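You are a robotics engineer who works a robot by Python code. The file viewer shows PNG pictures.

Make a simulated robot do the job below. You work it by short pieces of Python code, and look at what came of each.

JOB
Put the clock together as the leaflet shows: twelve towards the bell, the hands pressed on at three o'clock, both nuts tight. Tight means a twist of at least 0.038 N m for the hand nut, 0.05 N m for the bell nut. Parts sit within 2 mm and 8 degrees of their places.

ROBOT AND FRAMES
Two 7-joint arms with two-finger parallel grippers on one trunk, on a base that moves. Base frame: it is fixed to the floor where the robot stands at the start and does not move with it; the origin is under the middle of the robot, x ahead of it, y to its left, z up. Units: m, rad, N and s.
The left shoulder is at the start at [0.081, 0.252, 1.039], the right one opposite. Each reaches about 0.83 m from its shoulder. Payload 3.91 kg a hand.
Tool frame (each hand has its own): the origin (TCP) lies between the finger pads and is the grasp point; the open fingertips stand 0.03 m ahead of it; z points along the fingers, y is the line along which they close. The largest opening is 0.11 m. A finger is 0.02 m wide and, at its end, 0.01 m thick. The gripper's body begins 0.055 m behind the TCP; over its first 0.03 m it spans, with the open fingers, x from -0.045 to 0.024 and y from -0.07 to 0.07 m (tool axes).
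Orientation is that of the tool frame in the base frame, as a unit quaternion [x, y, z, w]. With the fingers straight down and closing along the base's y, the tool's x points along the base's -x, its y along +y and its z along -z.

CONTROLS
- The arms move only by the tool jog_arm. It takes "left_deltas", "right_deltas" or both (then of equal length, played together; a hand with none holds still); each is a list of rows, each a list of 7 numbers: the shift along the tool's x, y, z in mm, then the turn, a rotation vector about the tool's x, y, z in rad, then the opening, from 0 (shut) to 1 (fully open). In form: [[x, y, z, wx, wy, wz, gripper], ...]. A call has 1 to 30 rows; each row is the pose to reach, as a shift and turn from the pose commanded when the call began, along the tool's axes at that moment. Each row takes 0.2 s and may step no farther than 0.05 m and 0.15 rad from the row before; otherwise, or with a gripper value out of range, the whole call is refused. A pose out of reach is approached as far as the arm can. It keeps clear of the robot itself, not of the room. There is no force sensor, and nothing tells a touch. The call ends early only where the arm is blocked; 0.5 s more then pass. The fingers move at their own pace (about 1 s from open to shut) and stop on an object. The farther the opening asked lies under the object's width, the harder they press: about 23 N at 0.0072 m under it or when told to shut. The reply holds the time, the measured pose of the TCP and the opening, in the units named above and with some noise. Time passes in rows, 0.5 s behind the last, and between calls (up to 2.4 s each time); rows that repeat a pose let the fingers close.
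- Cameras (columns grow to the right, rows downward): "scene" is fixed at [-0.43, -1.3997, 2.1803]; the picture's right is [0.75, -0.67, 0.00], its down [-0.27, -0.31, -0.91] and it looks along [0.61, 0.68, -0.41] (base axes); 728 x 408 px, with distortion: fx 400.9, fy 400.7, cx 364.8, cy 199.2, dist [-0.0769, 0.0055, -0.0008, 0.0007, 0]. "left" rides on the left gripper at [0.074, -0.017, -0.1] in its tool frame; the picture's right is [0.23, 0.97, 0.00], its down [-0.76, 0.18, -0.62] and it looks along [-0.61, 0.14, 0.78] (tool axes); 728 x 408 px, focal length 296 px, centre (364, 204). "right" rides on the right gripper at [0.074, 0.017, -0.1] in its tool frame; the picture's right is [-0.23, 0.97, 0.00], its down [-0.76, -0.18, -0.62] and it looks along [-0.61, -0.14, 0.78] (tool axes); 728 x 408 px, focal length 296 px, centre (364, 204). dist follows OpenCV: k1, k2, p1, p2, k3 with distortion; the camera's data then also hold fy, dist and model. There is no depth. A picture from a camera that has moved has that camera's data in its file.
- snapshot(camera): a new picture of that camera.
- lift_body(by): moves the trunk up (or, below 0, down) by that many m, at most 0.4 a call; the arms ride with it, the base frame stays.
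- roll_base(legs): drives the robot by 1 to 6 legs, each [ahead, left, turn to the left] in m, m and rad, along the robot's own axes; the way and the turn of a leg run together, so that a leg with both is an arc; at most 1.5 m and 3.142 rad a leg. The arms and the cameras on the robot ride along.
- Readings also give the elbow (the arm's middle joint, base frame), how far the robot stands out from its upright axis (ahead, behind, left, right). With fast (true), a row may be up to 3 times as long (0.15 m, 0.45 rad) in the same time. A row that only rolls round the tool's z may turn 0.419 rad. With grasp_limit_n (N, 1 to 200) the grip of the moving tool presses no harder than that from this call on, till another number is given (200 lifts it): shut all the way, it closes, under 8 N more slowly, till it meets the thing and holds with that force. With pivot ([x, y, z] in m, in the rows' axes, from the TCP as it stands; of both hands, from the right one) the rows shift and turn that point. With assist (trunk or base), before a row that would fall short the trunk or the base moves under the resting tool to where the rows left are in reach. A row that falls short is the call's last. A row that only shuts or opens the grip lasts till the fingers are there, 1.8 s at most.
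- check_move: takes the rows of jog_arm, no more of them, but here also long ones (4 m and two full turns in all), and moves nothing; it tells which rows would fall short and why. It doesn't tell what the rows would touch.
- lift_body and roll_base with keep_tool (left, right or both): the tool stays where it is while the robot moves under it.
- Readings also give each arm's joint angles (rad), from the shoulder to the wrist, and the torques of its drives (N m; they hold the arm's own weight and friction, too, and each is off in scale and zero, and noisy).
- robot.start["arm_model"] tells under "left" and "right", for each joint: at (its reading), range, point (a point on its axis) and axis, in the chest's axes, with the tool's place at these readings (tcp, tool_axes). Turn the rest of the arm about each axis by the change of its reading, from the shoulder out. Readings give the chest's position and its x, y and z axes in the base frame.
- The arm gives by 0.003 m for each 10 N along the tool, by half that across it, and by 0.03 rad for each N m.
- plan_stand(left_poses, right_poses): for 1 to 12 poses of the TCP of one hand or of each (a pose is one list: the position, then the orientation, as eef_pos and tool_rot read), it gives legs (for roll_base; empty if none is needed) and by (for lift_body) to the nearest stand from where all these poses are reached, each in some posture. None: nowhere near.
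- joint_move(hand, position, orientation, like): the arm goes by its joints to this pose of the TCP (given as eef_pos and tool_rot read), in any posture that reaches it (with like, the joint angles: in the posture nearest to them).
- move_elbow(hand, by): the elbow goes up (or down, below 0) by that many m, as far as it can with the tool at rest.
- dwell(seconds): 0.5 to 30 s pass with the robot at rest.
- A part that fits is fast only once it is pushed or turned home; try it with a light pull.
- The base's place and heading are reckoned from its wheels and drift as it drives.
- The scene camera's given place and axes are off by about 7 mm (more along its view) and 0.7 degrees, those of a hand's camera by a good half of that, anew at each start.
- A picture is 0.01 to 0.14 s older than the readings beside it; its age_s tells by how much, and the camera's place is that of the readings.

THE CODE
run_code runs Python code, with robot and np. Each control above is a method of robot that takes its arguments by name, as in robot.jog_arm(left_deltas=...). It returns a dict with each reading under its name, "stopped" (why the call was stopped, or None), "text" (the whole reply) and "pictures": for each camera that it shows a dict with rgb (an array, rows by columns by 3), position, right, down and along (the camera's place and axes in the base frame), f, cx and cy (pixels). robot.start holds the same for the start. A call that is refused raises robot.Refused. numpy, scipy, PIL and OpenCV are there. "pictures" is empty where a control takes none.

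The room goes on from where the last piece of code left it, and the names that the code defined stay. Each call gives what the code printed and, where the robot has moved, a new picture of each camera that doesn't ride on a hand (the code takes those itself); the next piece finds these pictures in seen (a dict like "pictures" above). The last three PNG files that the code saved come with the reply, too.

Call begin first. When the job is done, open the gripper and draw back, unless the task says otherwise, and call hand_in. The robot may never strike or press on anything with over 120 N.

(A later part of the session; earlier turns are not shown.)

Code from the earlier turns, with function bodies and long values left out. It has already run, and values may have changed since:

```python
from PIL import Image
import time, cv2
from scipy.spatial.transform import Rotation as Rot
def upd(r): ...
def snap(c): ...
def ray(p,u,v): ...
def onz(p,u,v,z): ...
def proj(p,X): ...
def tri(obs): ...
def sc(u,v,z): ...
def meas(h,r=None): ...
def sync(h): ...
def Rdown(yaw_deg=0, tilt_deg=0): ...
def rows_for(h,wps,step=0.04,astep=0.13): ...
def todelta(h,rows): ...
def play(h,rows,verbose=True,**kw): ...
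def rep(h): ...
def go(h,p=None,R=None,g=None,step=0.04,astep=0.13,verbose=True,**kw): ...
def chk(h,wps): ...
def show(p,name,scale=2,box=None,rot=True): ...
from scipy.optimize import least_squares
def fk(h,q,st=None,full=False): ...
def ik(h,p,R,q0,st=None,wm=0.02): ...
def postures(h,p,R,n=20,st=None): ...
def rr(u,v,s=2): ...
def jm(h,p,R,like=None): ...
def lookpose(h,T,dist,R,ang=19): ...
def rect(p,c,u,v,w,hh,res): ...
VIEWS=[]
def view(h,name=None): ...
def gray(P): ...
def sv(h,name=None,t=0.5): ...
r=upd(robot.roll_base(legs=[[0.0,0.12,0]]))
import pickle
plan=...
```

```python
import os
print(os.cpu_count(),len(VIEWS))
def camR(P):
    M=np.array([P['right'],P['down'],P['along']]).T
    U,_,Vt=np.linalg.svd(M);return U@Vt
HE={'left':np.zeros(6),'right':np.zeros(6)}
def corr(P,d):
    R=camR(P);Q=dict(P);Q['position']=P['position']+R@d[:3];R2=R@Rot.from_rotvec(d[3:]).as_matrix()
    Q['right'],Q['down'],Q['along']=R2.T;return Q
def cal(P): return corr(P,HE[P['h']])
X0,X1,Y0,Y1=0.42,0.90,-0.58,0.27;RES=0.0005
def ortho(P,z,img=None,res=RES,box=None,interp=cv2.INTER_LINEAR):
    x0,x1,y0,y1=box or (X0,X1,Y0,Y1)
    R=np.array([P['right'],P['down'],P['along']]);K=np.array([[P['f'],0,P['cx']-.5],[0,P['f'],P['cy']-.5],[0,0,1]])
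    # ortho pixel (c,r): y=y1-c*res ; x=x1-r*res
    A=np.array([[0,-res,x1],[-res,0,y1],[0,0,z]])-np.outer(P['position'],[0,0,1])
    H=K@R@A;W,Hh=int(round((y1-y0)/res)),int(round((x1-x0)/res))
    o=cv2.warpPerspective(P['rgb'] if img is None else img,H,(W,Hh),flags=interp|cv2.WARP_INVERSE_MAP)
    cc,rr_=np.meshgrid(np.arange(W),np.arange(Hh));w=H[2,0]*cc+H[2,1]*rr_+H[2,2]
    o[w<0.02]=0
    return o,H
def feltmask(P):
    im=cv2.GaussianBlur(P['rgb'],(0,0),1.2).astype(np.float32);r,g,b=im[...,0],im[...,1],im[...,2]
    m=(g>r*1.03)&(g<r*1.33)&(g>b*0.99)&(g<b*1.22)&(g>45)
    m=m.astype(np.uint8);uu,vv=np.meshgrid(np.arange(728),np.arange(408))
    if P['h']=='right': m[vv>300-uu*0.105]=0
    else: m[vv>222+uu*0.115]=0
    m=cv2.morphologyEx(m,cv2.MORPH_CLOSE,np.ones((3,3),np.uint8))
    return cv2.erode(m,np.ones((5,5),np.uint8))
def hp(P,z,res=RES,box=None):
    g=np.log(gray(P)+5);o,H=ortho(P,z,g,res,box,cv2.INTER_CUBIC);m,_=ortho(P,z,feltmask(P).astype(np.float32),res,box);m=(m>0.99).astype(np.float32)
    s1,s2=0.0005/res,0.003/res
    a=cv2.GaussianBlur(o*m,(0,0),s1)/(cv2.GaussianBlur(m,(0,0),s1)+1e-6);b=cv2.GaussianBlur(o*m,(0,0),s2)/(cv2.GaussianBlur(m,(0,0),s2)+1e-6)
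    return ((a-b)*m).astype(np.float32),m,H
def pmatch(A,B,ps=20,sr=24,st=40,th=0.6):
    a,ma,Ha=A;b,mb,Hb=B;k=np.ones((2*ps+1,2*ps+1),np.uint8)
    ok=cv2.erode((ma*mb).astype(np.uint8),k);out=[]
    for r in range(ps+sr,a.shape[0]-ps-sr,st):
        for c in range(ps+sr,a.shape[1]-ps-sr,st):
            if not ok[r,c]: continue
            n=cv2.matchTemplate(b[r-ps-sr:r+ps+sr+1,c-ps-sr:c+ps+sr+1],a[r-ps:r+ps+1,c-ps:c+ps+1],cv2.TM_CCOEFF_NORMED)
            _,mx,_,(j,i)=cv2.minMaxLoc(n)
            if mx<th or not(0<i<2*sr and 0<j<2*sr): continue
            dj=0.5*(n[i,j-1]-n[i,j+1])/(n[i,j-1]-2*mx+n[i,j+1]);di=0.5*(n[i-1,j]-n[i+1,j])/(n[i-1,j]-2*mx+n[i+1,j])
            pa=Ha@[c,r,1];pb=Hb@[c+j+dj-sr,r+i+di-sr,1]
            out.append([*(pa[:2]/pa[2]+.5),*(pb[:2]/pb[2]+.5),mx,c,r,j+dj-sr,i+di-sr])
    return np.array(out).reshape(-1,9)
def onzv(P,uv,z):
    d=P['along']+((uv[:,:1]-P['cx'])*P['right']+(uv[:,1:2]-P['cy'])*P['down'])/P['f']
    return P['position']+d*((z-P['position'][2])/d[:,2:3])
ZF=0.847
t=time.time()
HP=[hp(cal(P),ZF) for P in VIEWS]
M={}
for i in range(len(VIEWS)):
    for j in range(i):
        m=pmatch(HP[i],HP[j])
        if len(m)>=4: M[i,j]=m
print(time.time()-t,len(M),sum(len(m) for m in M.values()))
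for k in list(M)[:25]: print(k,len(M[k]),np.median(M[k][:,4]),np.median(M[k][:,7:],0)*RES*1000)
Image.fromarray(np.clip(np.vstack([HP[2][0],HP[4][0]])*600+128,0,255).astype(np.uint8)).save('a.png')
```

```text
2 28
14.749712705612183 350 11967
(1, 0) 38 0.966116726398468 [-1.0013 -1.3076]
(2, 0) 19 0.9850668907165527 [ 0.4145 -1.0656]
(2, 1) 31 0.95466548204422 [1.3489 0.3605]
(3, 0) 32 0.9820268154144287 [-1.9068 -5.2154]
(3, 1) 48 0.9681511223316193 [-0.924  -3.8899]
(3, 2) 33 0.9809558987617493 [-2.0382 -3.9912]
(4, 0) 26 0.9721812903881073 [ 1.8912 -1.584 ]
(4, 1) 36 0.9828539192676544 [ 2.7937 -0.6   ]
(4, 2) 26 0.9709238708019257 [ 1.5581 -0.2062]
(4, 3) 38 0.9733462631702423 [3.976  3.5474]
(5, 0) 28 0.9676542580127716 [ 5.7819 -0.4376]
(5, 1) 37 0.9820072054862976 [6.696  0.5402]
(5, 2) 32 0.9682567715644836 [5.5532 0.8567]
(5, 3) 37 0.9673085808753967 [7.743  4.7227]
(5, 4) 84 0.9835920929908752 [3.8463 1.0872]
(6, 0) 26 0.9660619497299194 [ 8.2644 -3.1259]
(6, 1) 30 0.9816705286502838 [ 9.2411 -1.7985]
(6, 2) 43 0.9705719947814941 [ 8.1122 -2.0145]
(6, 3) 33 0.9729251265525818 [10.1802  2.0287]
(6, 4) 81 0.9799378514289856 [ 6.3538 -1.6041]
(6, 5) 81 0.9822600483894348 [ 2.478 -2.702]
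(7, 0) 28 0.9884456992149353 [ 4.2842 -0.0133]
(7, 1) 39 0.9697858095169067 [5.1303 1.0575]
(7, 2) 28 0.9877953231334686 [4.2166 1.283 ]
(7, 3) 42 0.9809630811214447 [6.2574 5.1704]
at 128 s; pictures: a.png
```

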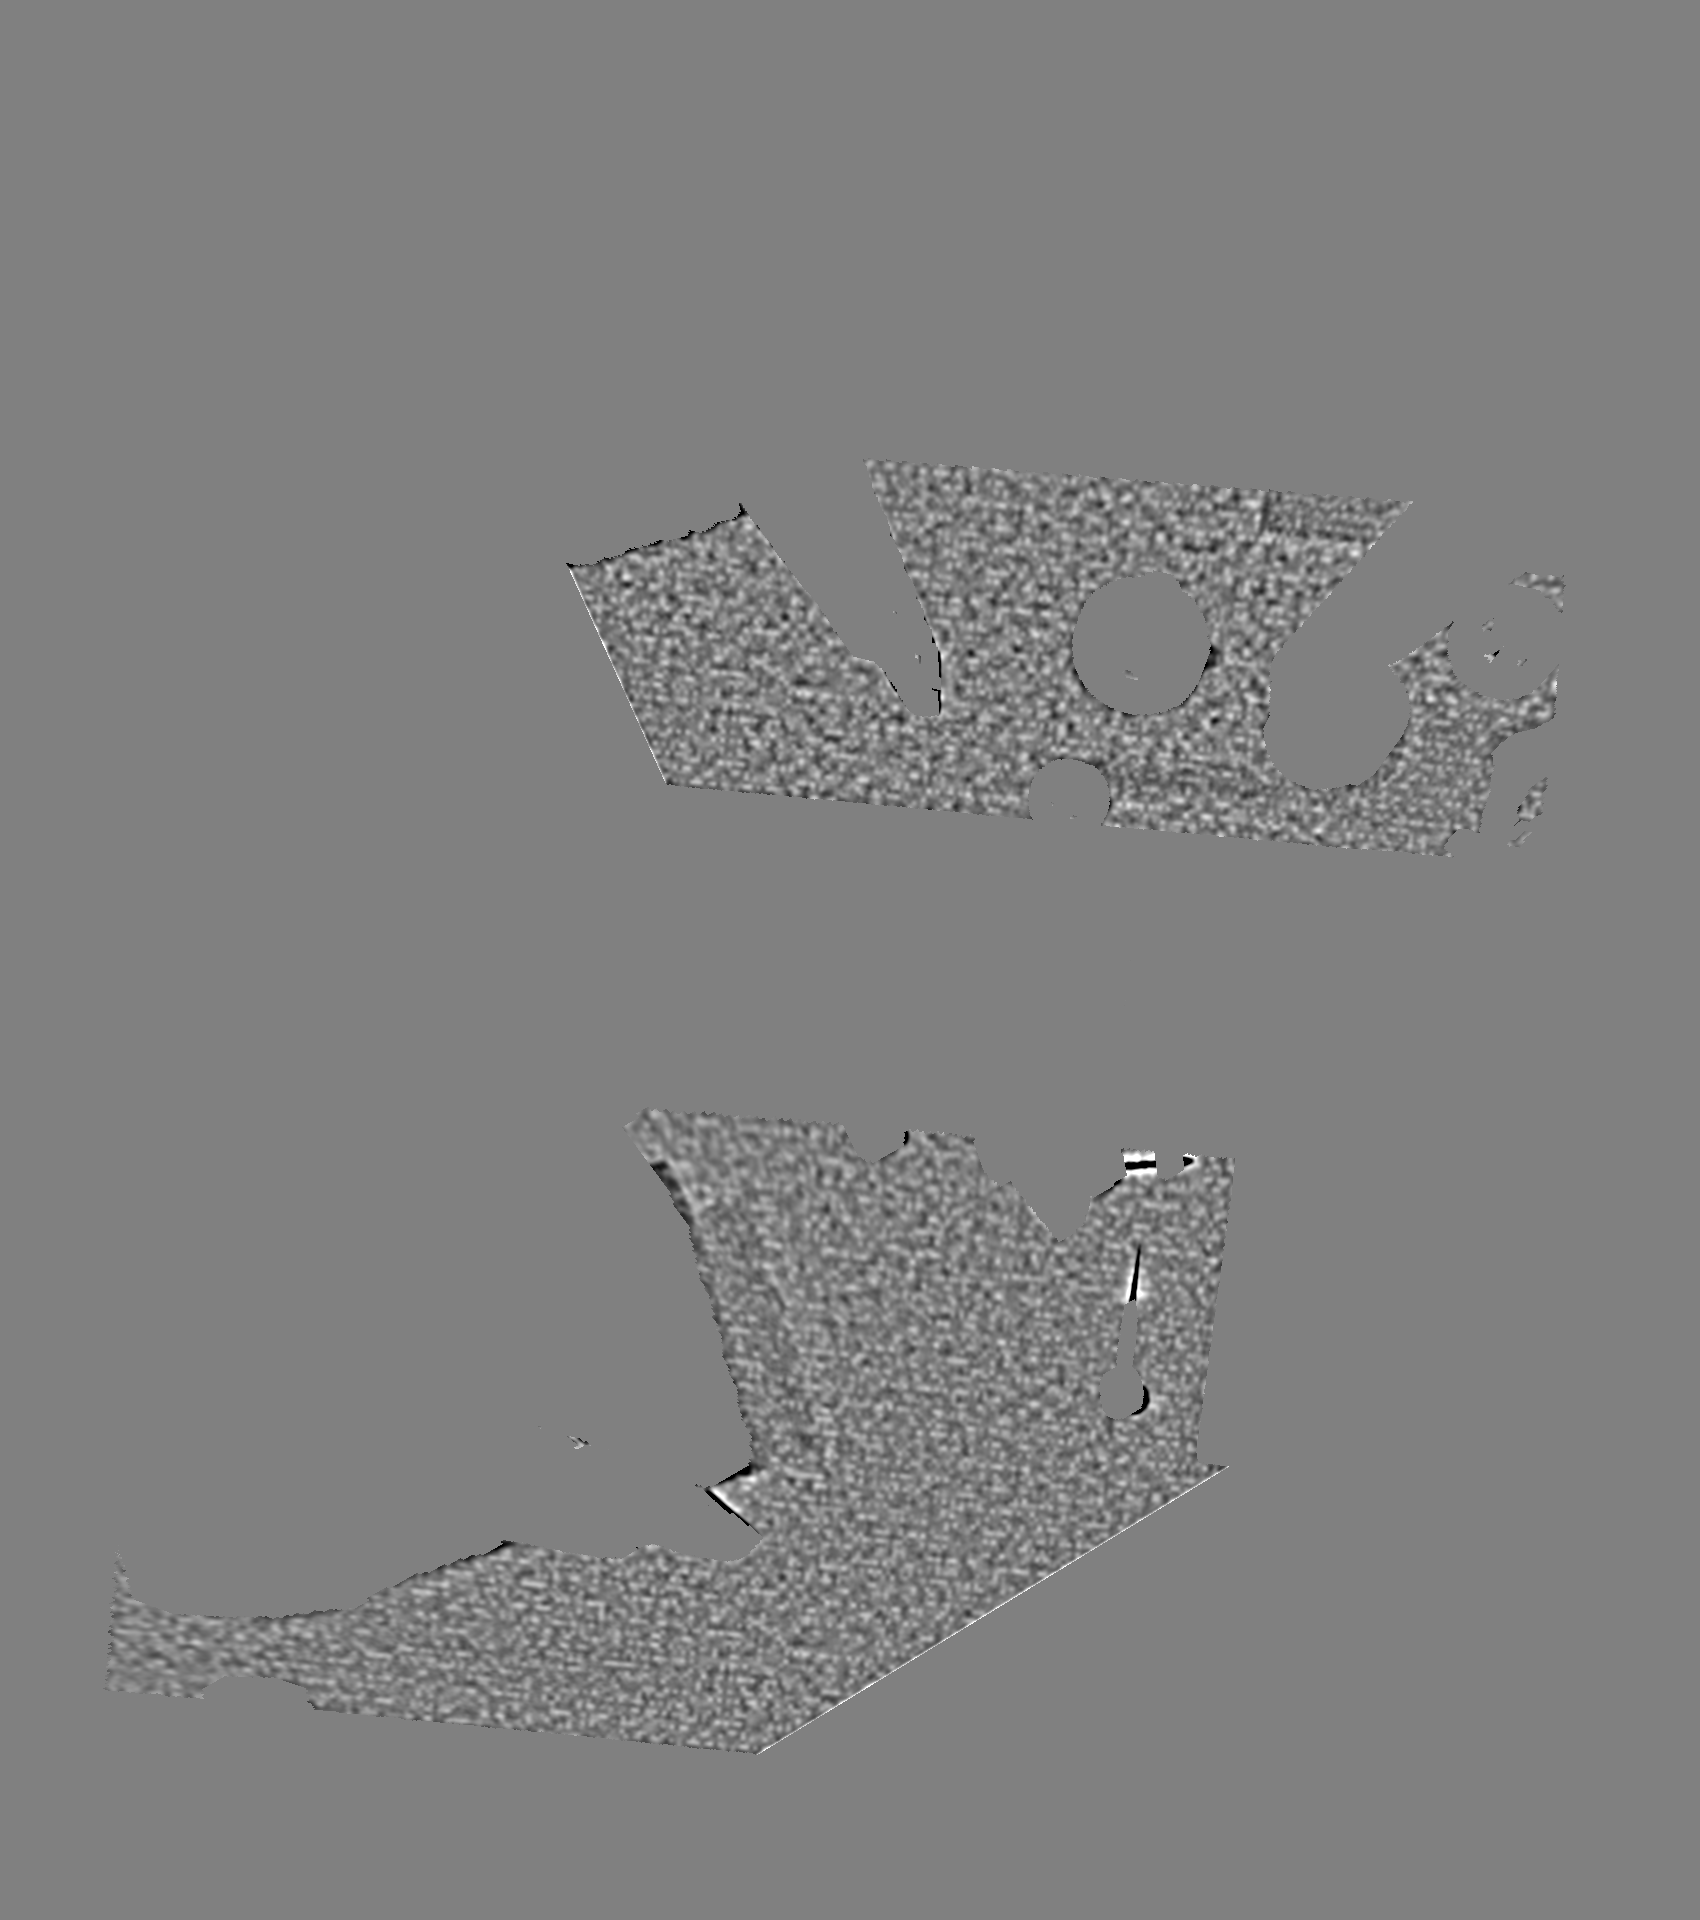

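```python
NV=len(VIEWS)
def flat(M,th=0.85):
    I=[];J=[];A=[];B=[]
    for (i,j),m in M.items():
        m=m[m[:,4]>th];I+= [i]*len(m);J+=[j]*len(m);A.append(m[:,:2]);B.append(m[:,2:4])
    return np.array(I),np.array(J),np.vstack(A),np.vstack(B)
I,J,A,B=flat(M)
def resid(Ps,z,fs=1.0,k1=0):
    pos=np.array([P['position'] for P in Ps]);Rs=np.array([[P['right'],P['down'],P['along']] for P in Ps])
    def pt(I,A):
        xy=(A-[364,204])/(296.2*fs);xy=xy*(1+k1*(xy**2).sum(1,keepdims=True))
        d=np.einsum('ni,nij->nj',np.c_[xy,np.ones(len(A))],Rs[I]);return (pos[I]+d*((z-pos[I,2])/d[:,2])[:,None])[:,:2]
    return ((pt(I,A)-pt(J,B))*1000).ravel()
def f1(x):
    return resid([corr(P,x[:6] if P['h']=='left' else x[6:12]) for P in VIEWS],x[12])
s=least_squares(f1,np.r_[np.zeros(12),ZF],loss='soft_l1',f_scale=0.5,x_scale=0.001)
print(s.x[:6]*1000,s.x[6:12]*1000,s.x[12],np.median(np.abs(s.fun)),np.percentile(np.abs(s.fun),90))
HE['left']=s.x[:6];HE['right']=s.x[6:12];ZF=s.x[12]
```

```text
[ 0.2266 -0.7495  3.4968  5.1285  8.32   -2.2942] [ 2.4879 -3.6782 -0.0277  0.494   1.5846 -4.9668] 0.8449688445965498 0.6807969579735867 1.8268918205920976
at 128 s; pictures: none, as the robot has not moved
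```

```python
from scipy.sparse import lil_matrix
t=time.time()
def bundle(x0=None):
    def unpack(x):
        return [corr(corr(P,x[:6] if P['h']=='left' else x[6:12]),x[15+6*i:21+6*i]) for i,P in enumerate(VIEWS[:NV])]
    def f(x):
        r=resid(unpack(x),x[12],1+x[13],x[14])/0.1
        r=np.sign(r)*np.sqrt(2*(np.sqrt(1+r*r)-1))
        return np.r_[r*0.5,(x[15:].reshape(-1,6)/np.array([.0007]*3+[.003]*3)).ravel()]
    x=np.r_[HE['left'],HE['right'],ZF,0,0,np.zeros(6*NV)] if x0 is None else x0.copy()
    for it in range(12):
        r0=resid(unpack(x),x[12],1+x[13],x[14])/0.1;w=0.5/(1+r0**2)**0.25*(np.abs(r0)<(100 if it<6 else 8))
        Jm=np.zeros((len(r0),len(x)))
        for k in range(15):
            xx=x.copy();xx[k]+=1e-6;Jm[:,k]=(resid(unpack(xx),xx[12],1+xx[13],xx[14])/0.1-r0)/1e-6
        Ps=unpack(x)
        for i in range(NV):
            for k in range(6):
                d=x[15+6*i:21+6*i].copy();d[k]+=1e-6;Q=list(Ps);P=VIEWS[i];Q[i]=corr(corr(P,x[:6] if P['h']=='left' else x[6:12]),d)
                Jm[:,15+6*i+k]=(resid(Q,x[12],1+x[13],x[14])/0.1-r0)/1e-6
        pw=np.r_[np.zeros(15),np.tile(1/np.array([.0007]*3+[.003]*3),NV)]
        Jw=Jm*w[:,None];dx=np.linalg.solve(Jw.T@Jw+np.diag(pw**2+1e-6),-Jw.T@(r0*w)-pw**2*x);x=x+dx
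        if np.abs(dx).max()<2e-6: break
    r0=resid(unpack(x),x[12],1+x[13],x[14]);print(it,np.median(np.abs(r0)),np.percentile(np.abs(r0),90))
    return x,unpack(x)
xb,PB=bundle()
print(time.time()-t);print(xb[:6]*1000,xb[6:12]*1000,xb[12:15])
for i in range(NV): print(i,VIEWS[i]['h'],np.round((PB[i]['position']-corr(VIEWS[i],xb[:6] if VIEWS[i]['h']=='left' else xb[6:12])['position'])*1000,2),np.round(camR(VIEWS[i])@xb[18+6*i:21+6*i]*1000,1))
```

```text
4 0.022768198175870946 0.06603922593223095
9.32311487197876
[-1.0556 -0.5142  2.5238  3.0008 10.3509  0.4716] [ 2.5077 -3.0098 -0.4437  2.5327  1.5863 -5.7412] [0.8459 0.     0.    ]
0 right [ 0.54 -0.19  0.46] [ 1.7  0.8 -0.2]
1 right [ 0.17 -0.1  -0.16] [-0.   0.8  0.4]
2 right [ 0.95 -0.43  0.19] [-0.9  0.6 -1.2]
3 right [0.32 0.74 0.33] [0.6 0.6 1.3]
4 right [1.35 0.79 0.87] [-0.5 -0.1 -0.6]
5 right [-0.43 -0.2   0.22] [ 0.7 -0.5  0.4]
6 right [-0.91 -0.82 -0.04] [-0.3  0.3  1.1]
7 right [ 0.17 -0.33 -1.07] [ 0.7 -1.1  1.1]
8 right [ 0.3  -0.24  0.45] [ 0.6  0.  -0.1]
9 right [-0.36 -0.38 -0.41] [0.1 0.4 0.3]
10 right [-0.99  0.17 -0.82] [ 0.7 -2.   0.5]
11 right [ 0.07 -0.7  -0.59] [-0.6 -1.2 -0.6]
12 right [-0.71  0.33  1.13] [ 0.7  1.2 -0.2]
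13 right [-1.07  0.02  0.36] [ 0.9 -0.9  0.2]
14 right [-0.41 -0.94  0.43] [-0.8 -0.5  0.4]
15 right [-0.19 -1.04 -0.93] [ 0.2  1.  -1.5]
16 right [ 1.23  0.13 -0.18] [ 0.2  0.1 -1. ]
17 left [0.35 0.27 0.47] [-1.4 -0.8  1.2]
18 left [ 0.56  0.2  -0.06] [-0.2 -0.1 -0.6]
19 left [ 1.32  0.4  -0.44] [ 0.2 -1.  -1.3]
20 left [-0.16 -0.9  -0.19] [-0.9  0.4  0.1]
21 left [-0.33  0.41  0.11] [ 0.7 -0.2  0.6]
22 left [-1.01  0.96  0.34] [ 0.5 -0.6  1.7]
23 left [-0.9   0.29  0.42] [-0.2 -1.2 -1.5]
24 left [ 0.42  1.52 -0.76] [ 0.1  0.6 -0.6]
25 left [ 0.01  0.07 -0.08] [-0.8  1.1  0.9]
26 left [ 0.16 -0.16 -0.43] [-0.5 -1.2 -0.3]
27 left [-0.46  0.09  0.37] [ 1.7 -0.6  0.4]
at 128 s; pictures: none, as the robot has not moved
```

```python
HE['left']=xb[:6].copy();HE['right']=xb[6:12].copy();ZF=xb[12]
HP=[hp(P,ZF) for P in PB]
acc=0;wt=0
for P,(a,m,H) in zip(PB,HP):
    m2=cv2.erode(m,np.ones((7,7),np.uint8))
    cc,r_=np.meshgrid(np.arange(a.shape[1]),np.arange(a.shape[0]))
    d2=(X1-r_*RES-P['position'][0])**2+(Y1-cc*RES-P['position'][1])**2+(ZF-P['position'][2])**2
    w=m2/d2**3;acc=acc+np.clip(a,-.2,.2)*w;wt=wt+w
MAP=(acc/(wt+1e-9)).astype(np.float32);MAPM=(wt>0).astype(np.float32)
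def loc(P,sr=12,quiet=False):
    Q=cal(P);Q0=Q;n=0
    for it in range(2):
        Bh=hp(Q,ZF);m=pmatch((MAP,MAPM,np.eye(3)),Bh,ps=14,sr=sr if it==0 else 3,st=20,th=0.8)
        if len(m)<8: print('loc failed',len(m));Q0['ok']=False;return Q0
        X=np.c_[X1-m[:,6]*RES,Y1-m[:,5]*RES];uv=m[:,2:4]
        def f(d): return np.r_[((onzv(corr(Q0,d),uv,ZF)[:,:2]-X)*1000/0.05).ravel(),d/np.array([.002]*3+[.004]*3)]
        s=least_squares(f,np.zeros(6),loss='cauchy',f_scale=2,x_scale=0.001);Q=corr(Q0,s.x)
    Q['ok']=True;Q['n']=len(m)
    if not quiet: print('loc',P['h'],'n',len(m),'res',round(np.median(np.abs(s.fun))*0.05,3),'dpos',np.round((Q['position']-Q0['position'])*1000,2),'drot',np.round(s.x[3:]*1000,1))
    return Q
# camera in tool frame (nominal from readings, then corrected)
CT={}
for h in ['left','right']:
    ts=[];Rs=[]
    for P in VIEWS:
        if P['h']==h:
            p,R=meas(h,P['st']);ts.append(R.inv().apply(P['position']-p));Rs.append(R.inv()*Rot.from_matrix(camR(P)))
    tn=np.mean(ts,0);Rn=Rot.concatenate(Rs).mean();print(h,tn,np.std(ts,0),Rn.as_matrix().T)
    CT[h]=(tn+Rn.apply(HE[h][:3]),Rn*Rot.from_rotvec(HE[h][3:]))
def tool(Q):
    t,Rc=CT[Q['h']];R=Rot.from_matrix(camR(Q))*Rc.inv();return Q['position']-R.apply(t),R
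def toolcam(P):
    Q=dict(P);t,Rc=CT[P['h']];Q['position']=t;Q['right'],Q['down'],Q['along']=Rc.as_matrix().T;return Q
t=time.time();Q=loc(VIEWS[13]);print(time.time()-t,(Q['position']-PB[13]['position'])*1000,tool(Q)[0],meas('right',VIEWS[13]['st'])[0])
pickle.dump((VIEWS,PB,HE,ZF,MAP,MAPM),open('cal.pkl','wb'))
def grid(ims,n,name):
    h=max(i.shape[0] for i in ims);w=max(i.shape[1] for i in ims);rows=(len(ims)+n-1)//n
    G=np.zeros((rows*h,n*w,3),np.uint8)
    for k,i in enumerate(ims): G[k//n*h:k//n*h+i.shape[0],k%n*w:k%n*w+i.shape[1]]=i
    Image.fromarray(G).save(name+'.png')
box=(0.59,0.79,-0.09,0.15)
grid([ortho(PB[i],0.917,res=0.0003,box=box,interp=cv2.INTER_CUBIC)[0] for i in (12,13,20,21)],2,'a')
```

```text
left [ 0.0738 -0.0173 -0.1001] [0.0007 0.0008 0.0009] [[ 0.2266  0.974   0.0004]
 [-0.7612  0.1774 -0.6238]
 [-0.6076  0.1411  0.7816]]
right [ 0.0739  0.018  -0.1003] [0.0011 0.0012 0.0008] [[-0.2273  0.9738 -0.0001]
 [-0.7613 -0.1778 -0.6235]
 [-0.6072 -0.1416  0.7818]]
loc right n 198 res 0.022 dpos [-1.11  0.02  0.36] drot [-1.3  0.3  0. ]
0.9576230049133301 [-0.0397 -0.0002 -0.0034] [0.6699 0.0087 1.0186] [0.6701 0.0095 1.0186]
at 128 s; pictures: a.png
```

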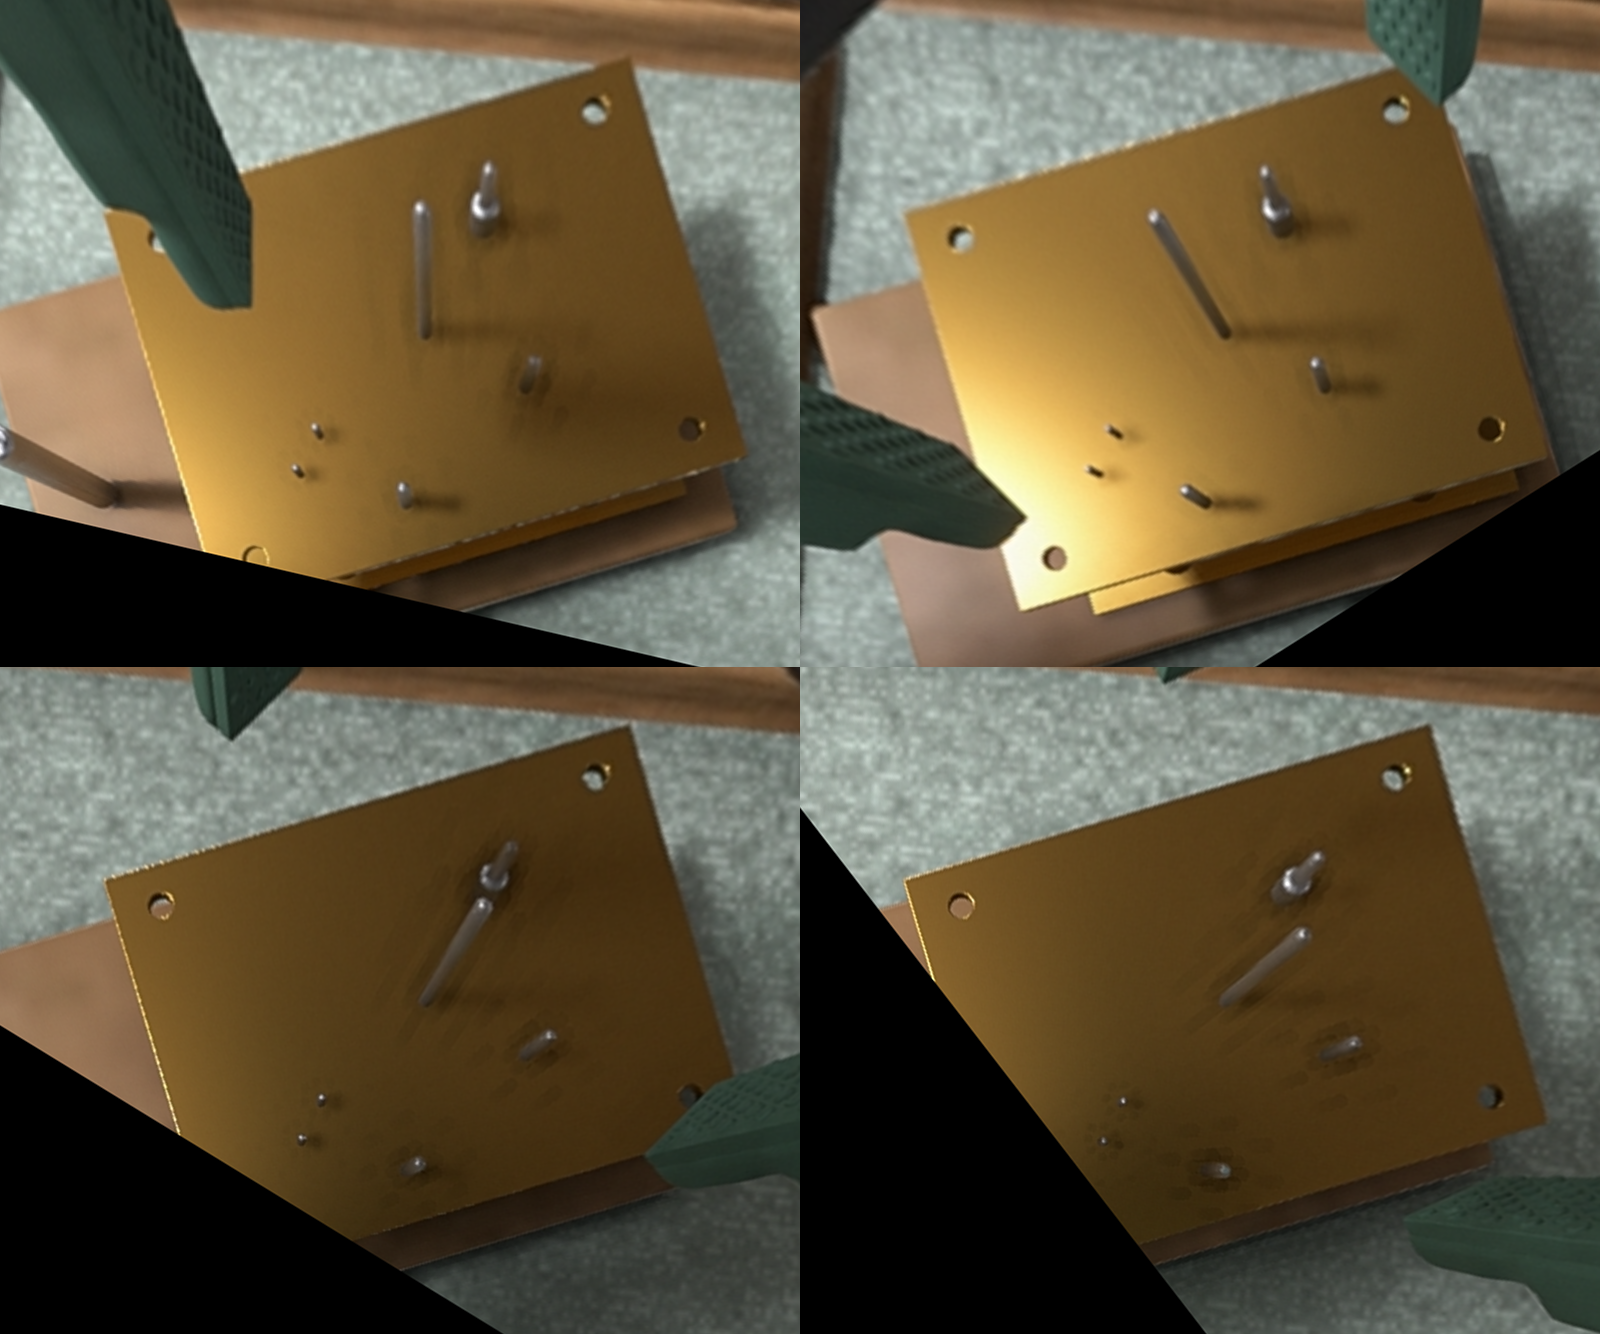

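```python
def fitHE(Ps):
    def un(x):
        return {h:(x[6*k:6*k+3],CT[h][1]*Rot.from_rotvec(x[6*k+3:6*k+6])) for k,h in enumerate(['left','right'])}
    def f(x):
        c=un(x);out=[];W=Rot.from_rotvec(x[15:18]);c0=np.array([.65,-.1,.9])
        for P in Ps:
            p,R=meas(P['h'],P['st']);p=c0+W.apply(p-c0)*(1+x[18])+x[12:15];R=W*R;t,Rc=c[P['h']]
            Rt=Rot.from_matrix(camR(P))*Rc.inv()
            out.append(np.r_[(P['position']-Rt.apply(t)-p)/0.0003,(Rt*R.inv()).as_rotvec()/0.001])
        return np.array(out).ravel()
    s=least_squares(f,np.r_[CT['left'][0],0,0,0,CT['right'][0],0,0,0,np.zeros(7)],x_scale=0.001)
    return s,un(s.x)
s,c=fitHE(PB);print(s.x*1000)
print(np.round(s.fun.reshape(-1,6)*[.3,.3,.3,1,1,1],2))
print(np.sqrt(np.diag(np.linalg.inv(s.jac.T@s.jac)))*1000)
```

```text
[ 72.0903 -18.1037 -98.4306  -0.2085  -0.3688   0.6317  75.9584  20.6156 -99.3519  -0.2402  -0.3978   0.5814  -0.131    0.4544  -0.5167  -0.14     0.3162
   0.7071  -1.6824]
[[-0.52 -0.98  0.39  0.32 -0.13  0.43]
 [ 1.01  0.87  0.07  1.5   1.52  1.07]
 [-0.04  0.38 -0.61 -0.92  0.74 -0.72]
 [-0.21 -0.62 -0.75 -0.18 -0.42  0.05]
 [ 0.56 -0.57 -0.29  1.48 -0.83  1.09]
 [ 0.18 -0.36 -0.1  -0.71  1.29 -1.4 ]
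 [ 0.5   0.37 -0.38 -0.29  0.02  0.11]
 [-0.6   1.42 -0.03  0.57 -2.75  0.69]
 [-1.3   0.62 -0.1   1.24  0.37  0.59]
 [-0.39 -0.36  0.3  -0.27  1.53  1.59]
 [ 0.08 -0.15  0.74 -0.9  -0.84 -0.19]
 [ 0.02  0.46 -0.    0.91  0.31 -0.8 ]
 [ 0.38 -0.68 -0.06  0.95 -0.16 -0.69]
 [-0.22 -0.74  0.13 -0.73 -0.59 -0.16]
 [-0.03  0.65  0.61  0.57  0.02 -0.79]
 [ 1.03  0.45 -0.02 -1.19 -1.61 -1.44]
 [-0.66  0.48 -0.11  0.57  0.75  1.04]
 [-0.42  0.24  0.86 -1.36  0.52  0.88]
 [-0.04 -0.35 -0.06 -1.41  0.76  0.99]
 [ 0.21 -0.9   0.55  0.96  2.44  0.97]
 [-0.13  0.41 -0.9   1.   -1.4  -0.04]
 [ 0.25  0.46 -1.52 -1.66  0.17  0.32]
 [ 0.4  -0.47 -0.   -1.55  0.26  0.2 ]
 [-0.09 -0.35  0.32  1.73 -0.81 -0.39]
 [ 0.37  0.23  0.49 -0.51  0.59  0.1 ]
 [-0.55  0.3  -0.06  0.24 -0.83 -0.73]
 [-0.74 -1.22  0.43  1.79  0.09 -0.96]
 [ 0.97  0.38  0.09 -2.04 -1.02 -0.73]]
[0.1389 0.1462 0.4073 0.3828 0.4353 0.4402 0.1036 0.1061 0.4058 0.3137 0.3766 0.407  0.0962 0.0959 0.4031 0.2446 0.2809 0.4031 0.4165]
at 128 s; pictures: none, as the robot has not moved
```

```python
from scipy.ndimage import map_coordinates
from scipy.optimize import minimize
def samp(img,uv): return map_coordinates(img,[uv[...,1]-.5,uv[...,0]-.5],order=1,mode='nearest')
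def pj(P,X):
    X=np.asarray(X);return proj(P,X.reshape(-1,3)).reshape(*X.shape[:-1],2)
def side(P,c,w,z0,z1,res=0.0001):
    # picture resampled on the upright plane through c that faces the camera
    d=np.r_[np.array(c[:2])-P['position'][:2],0];d/=np.linalg.norm(d);u=np.array([d[1],-d[0],0])
    return rect(P,[c[0],c[1],(z0+z1)/2],u,[0,0,1],w,z1-z0,res),u
PINS=dict(ctr=[0.6898,0.0225,.002,.919,.955],mn=[0.6745,-0.0075,.002,.919,.927],rack=[0.6394,0.0285,.002,.919,.928],st=[0.7216,0.0051,.002,.926,.933],g1=[0.6601,0.0543,.0012,.918,.923],g2=[0.6481,0.0603,.0012,.918,.923],bell=[0.6547,0.141,.006,.89,.93])
CV=[11,12,13,14,15,16,17,18,19,20,21,22,23,26,27]
def sheet(c,w,z0,z1,views,name,res=0.0001,n=8,zs=()):
    ims=[]
    for P in views:
        uv=proj(P,[c[0],c[1],(z0+z1)/2])[0]
        if not(0<uv[0]<728 and 0<uv[1]<290): continue
        im,_=side(P,c,w,z0,z1,res);im=im.copy();W=im.shape[1]
        im[::6,W//2]=(255,0,0)
        for z in np.arange(np.ceil(z0*200)/200,z1,0.005):
            r=int((z1-z)/res);cv2.line(im,(0,r),(12,r),(0,255,255),1);cv2.putText(im,'%d'%round(z*1000),(14,r+4),0,0.35,(0,255,255),1)
        el=np.degrees(np.arctan2(P['position'][2]-(z0+z1)/2,np.linalg.norm(P['position'][:2]-c[:2])))
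        cv2.putText(im,'%d e%d'%(P['id'],el),(W-70,12),0,0.4,(255,255,255),1);ims.append(im)
    grid(ims,n,name)
V=[PB[i] for i in CV]
sheet(np.array(PINS['ctr'][:2]),0.02,0.91,0.975,V,'a')
sheet(np.array(PINS['st'][:2]),0.02,0.905,0.95,V,'b')
sheet(np.array(PINS['bell'][:2]),0.02,0.915,0.965,V,'c')
```

```text
at 128 s; pictures: a.png, b.png, c.png
```

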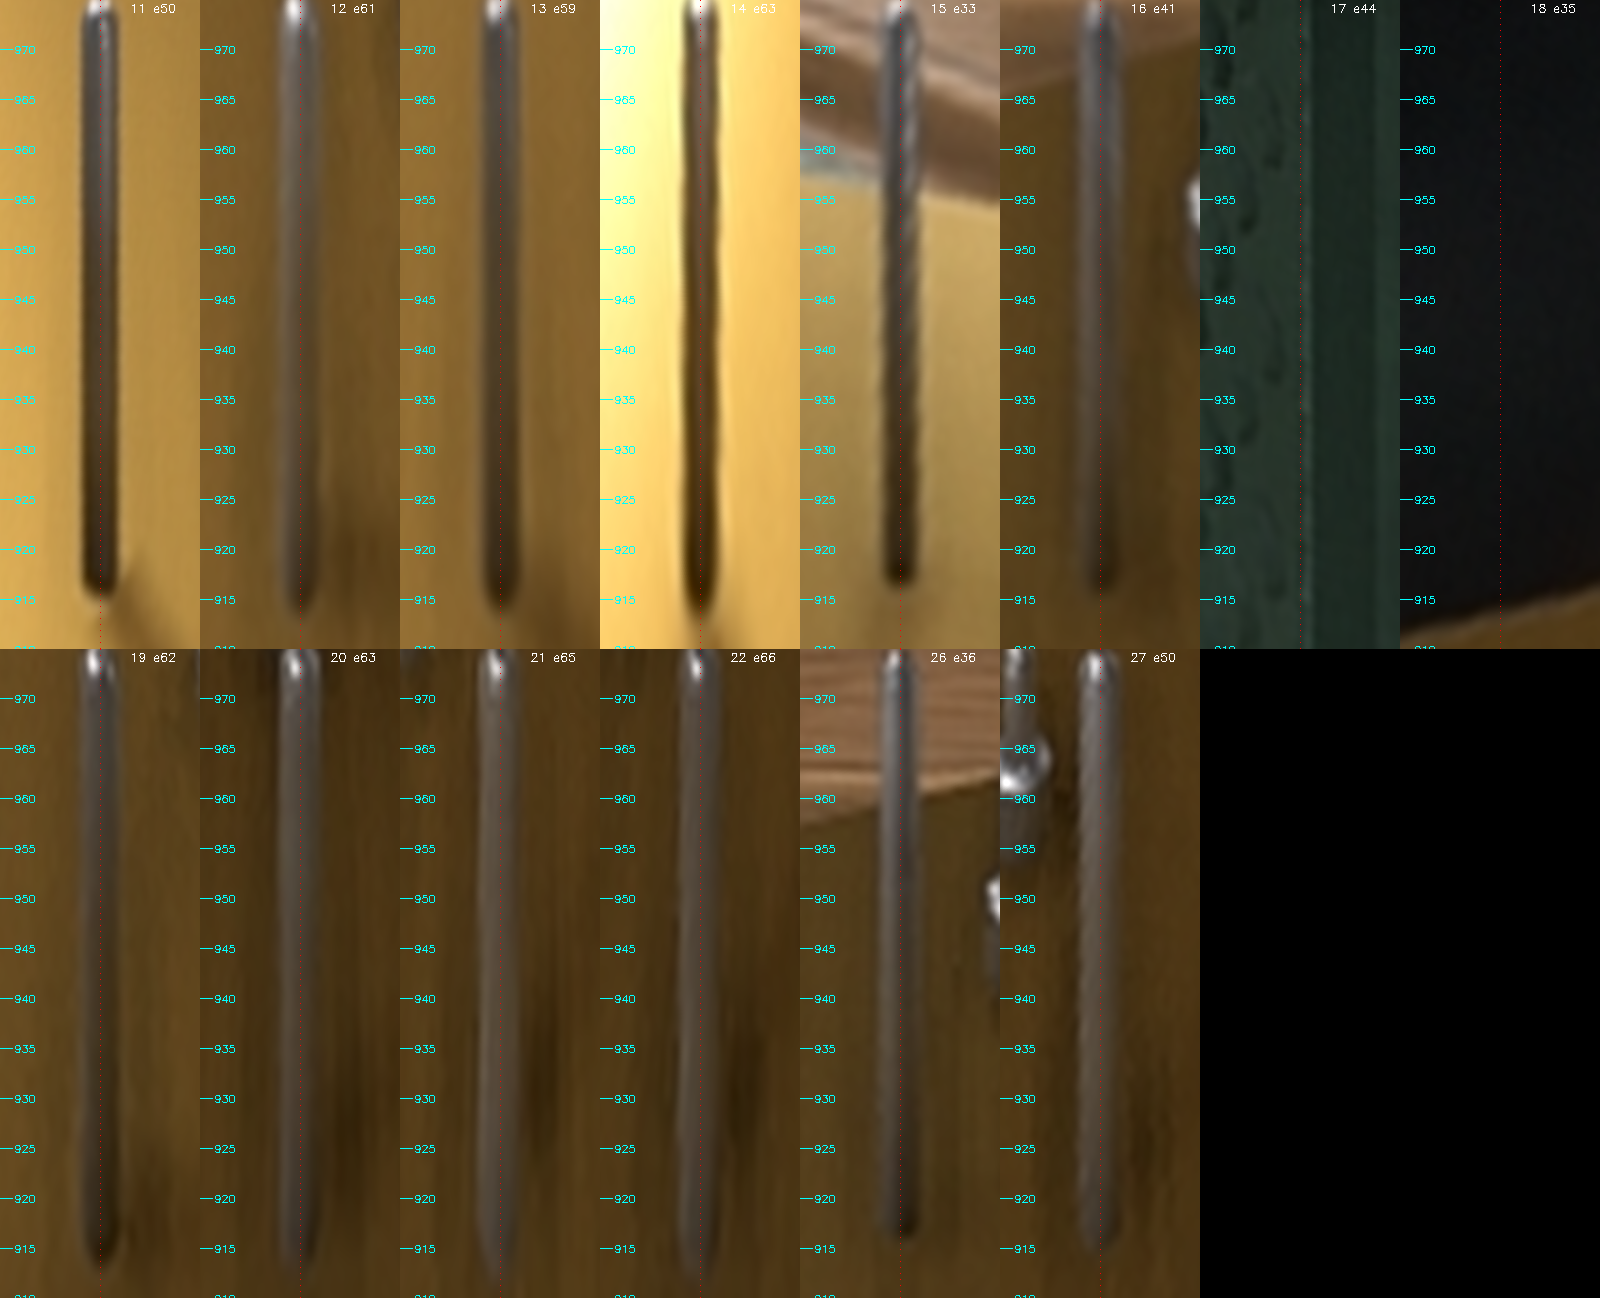

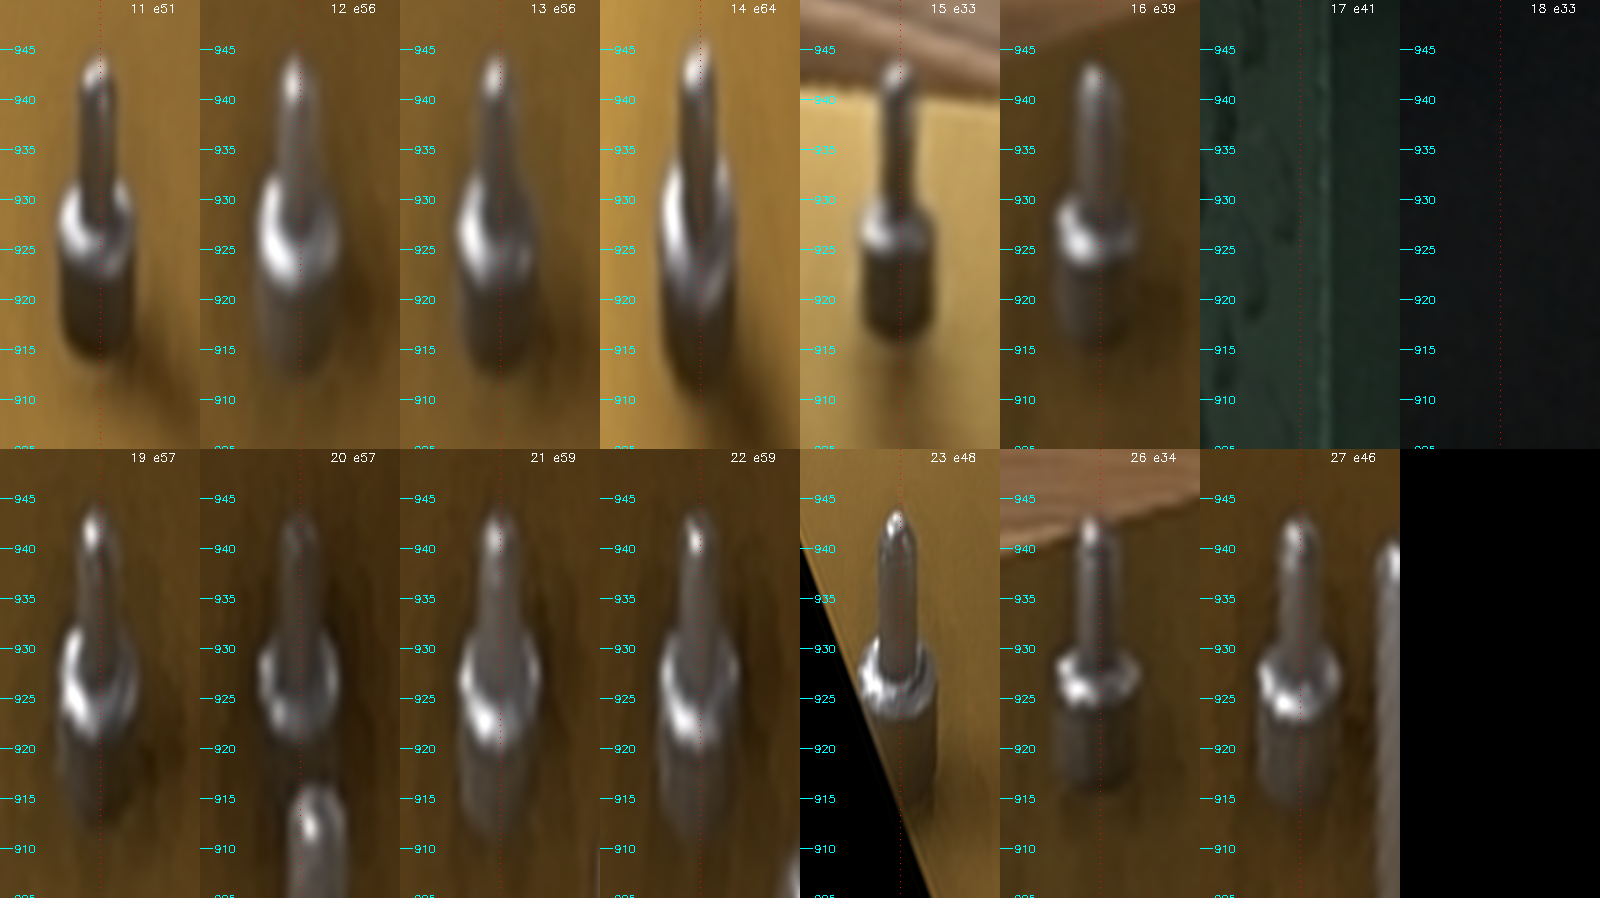

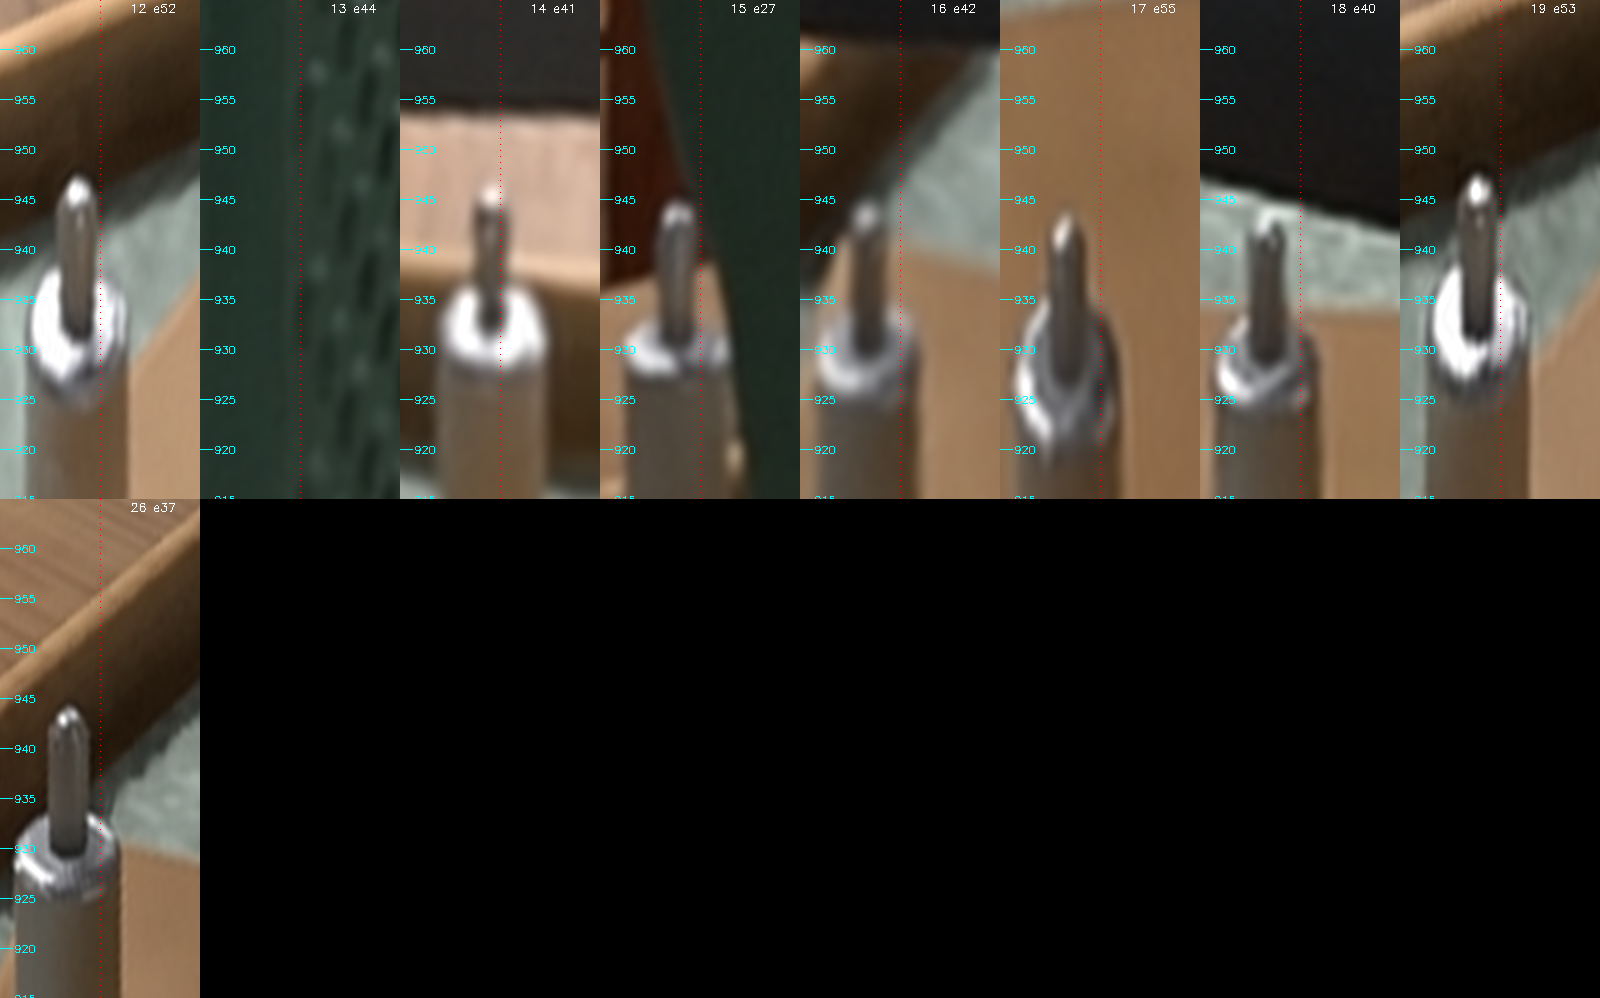

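```python
def fitpin(c,r,z0,z1,views,rng=0.001,it=2,verbose=True):
    c=np.array(c[:2],float)
    for k in range(it):
        A_=[];b_=[];ws=[]
        for P in views:
            uv=proj(P,[c[0],c[1],(z0+z1)/2])[0]
            if not(5<uv[0]<723 and 5<uv[1]<290): continue
            res=0.00005;im,u=side(P,c,2*(r+rng+0.002),z0,z1,res);pr=im.astype(float).mean(0)
            if pr.mean(0)[1]>pr.mean(0)[0]*1.1 and pr.mean()<70 or pr.mean()<25: continue
            g=np.linalg.norm(cv2.GaussianBlur(np.gradient(pr,axis=0),(1,0),sigmaX=0.01,sigmaY=4),axis=1);xs=(np.arange(len(g))+.5)*res-len(g)*res/2
            o=np.arange(-rng,rng,res/2);sc_=np.sqrt(np.interp(o-r,xs,g)*np.interp(o+r,xs,g));A_.append(u[:2]);b_.append(o[sc_.argmax()])
        A_=np.array(A_);b_=np.array(b_)
        s=least_squares(lambda d:(A_@d-b_)*1000,np.zeros(2),loss='cauchy',f_scale=0.1,x_scale=.001);c=c+s.x
    if verbose: print(np.round(c,5),np.round(s.fun,2))
    return c
PINS['bell'][:2]=[0.6560,0.1440]
PIN={}
for k,(x,y,r,z0,z1) in PINS.items():
    if k=='st': z0,z1=.934,.939
    if k=='bell': r,z0,z1=.005,.9,.92
    print(k,end=' ');PIN[k]=fitpin([x,y],r,z0,z1,V)
CTR=PIN['ctr'];v12=(PIN['bell']-CTR)/np.linalg.norm(PIN['bell']-CTR);u3=np.array([v12[1],-v12[0]]);print(np.degrees(np.arctan2(v12[1],v12[0])))
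for k in PIN: print(k,np.round([(PIN[k]-CTR)@u3*1000,(PIN[k]-CTR)@v12*1000],2))
sheet(PIN['mn'],0.012,0.912,0.942,V,'a',n=13)
sheet(PIN['rack'],0.012,0.912,0.942,V,'b',n=13)
box=(0.45,0.83,-0.54,-0.12)
acc=0;wt=0
Image.fromarray(np.hstack([ortho(PB[i],ZF+0.003,res=0.0005,box=box,interp=cv2.INTER_CUBIC)[0] for i in (2,9)])).save('c.png')
```

```text
ctr [0.6899 0.0226] [ 0.02  0.07 -0.13  0.02 -0.13  0.22 -0.03 -0.13 -0.02  0.03  0.07  0.  ]
mn [ 0.6737 -0.0073] [ 0.11 -0.07 -0.08  0.05  0.01  0.09  0.44 -0.01  0.35  1.02  1.02 -0.07  0.37]
rack [0.6391 0.0283] [-0.53  0.02 -0.02 -0.03  0.52  0.07  0.27 -0.08 -0.03  0.07 -0.13  0.02 -0.13]
st [0.7213 0.0051] [ 0.02  0.15 -0.06 -0.01  0.   -0.05  0.5  -0.13  0.23  0.18  0.11 -0.05 -0.02]
g1 [0.6591 0.0539] [-0.03  0.1   0.02 -0.11 -0.04  0.    0.33  0.05 -0.11  0.78 -0.23 -0.   -0.03]
g2 [0.6475 0.0598] [ 0.04  0.01 -0.02  0.   -0.69  0.26 -0.02 -0.29  0.66 -0.41 -0.02  0.6 ]
bell [0.6539 0.1441] [ 0.02 -0.32 -0.44  0.03 -0.22 -0.03 -0.    0.06]
106.532488409544
ctr [0. 0.]
mn [-24.09 -24.15]
rack [-47.1   19.87]
st [ 25.1  -25.73]
g1 [-20.67  38.7 ]
g2 [-30.08  47.64]
bell [ -0.   126.73]
at 128 s; pictures: a.png, b.png, c.png
```

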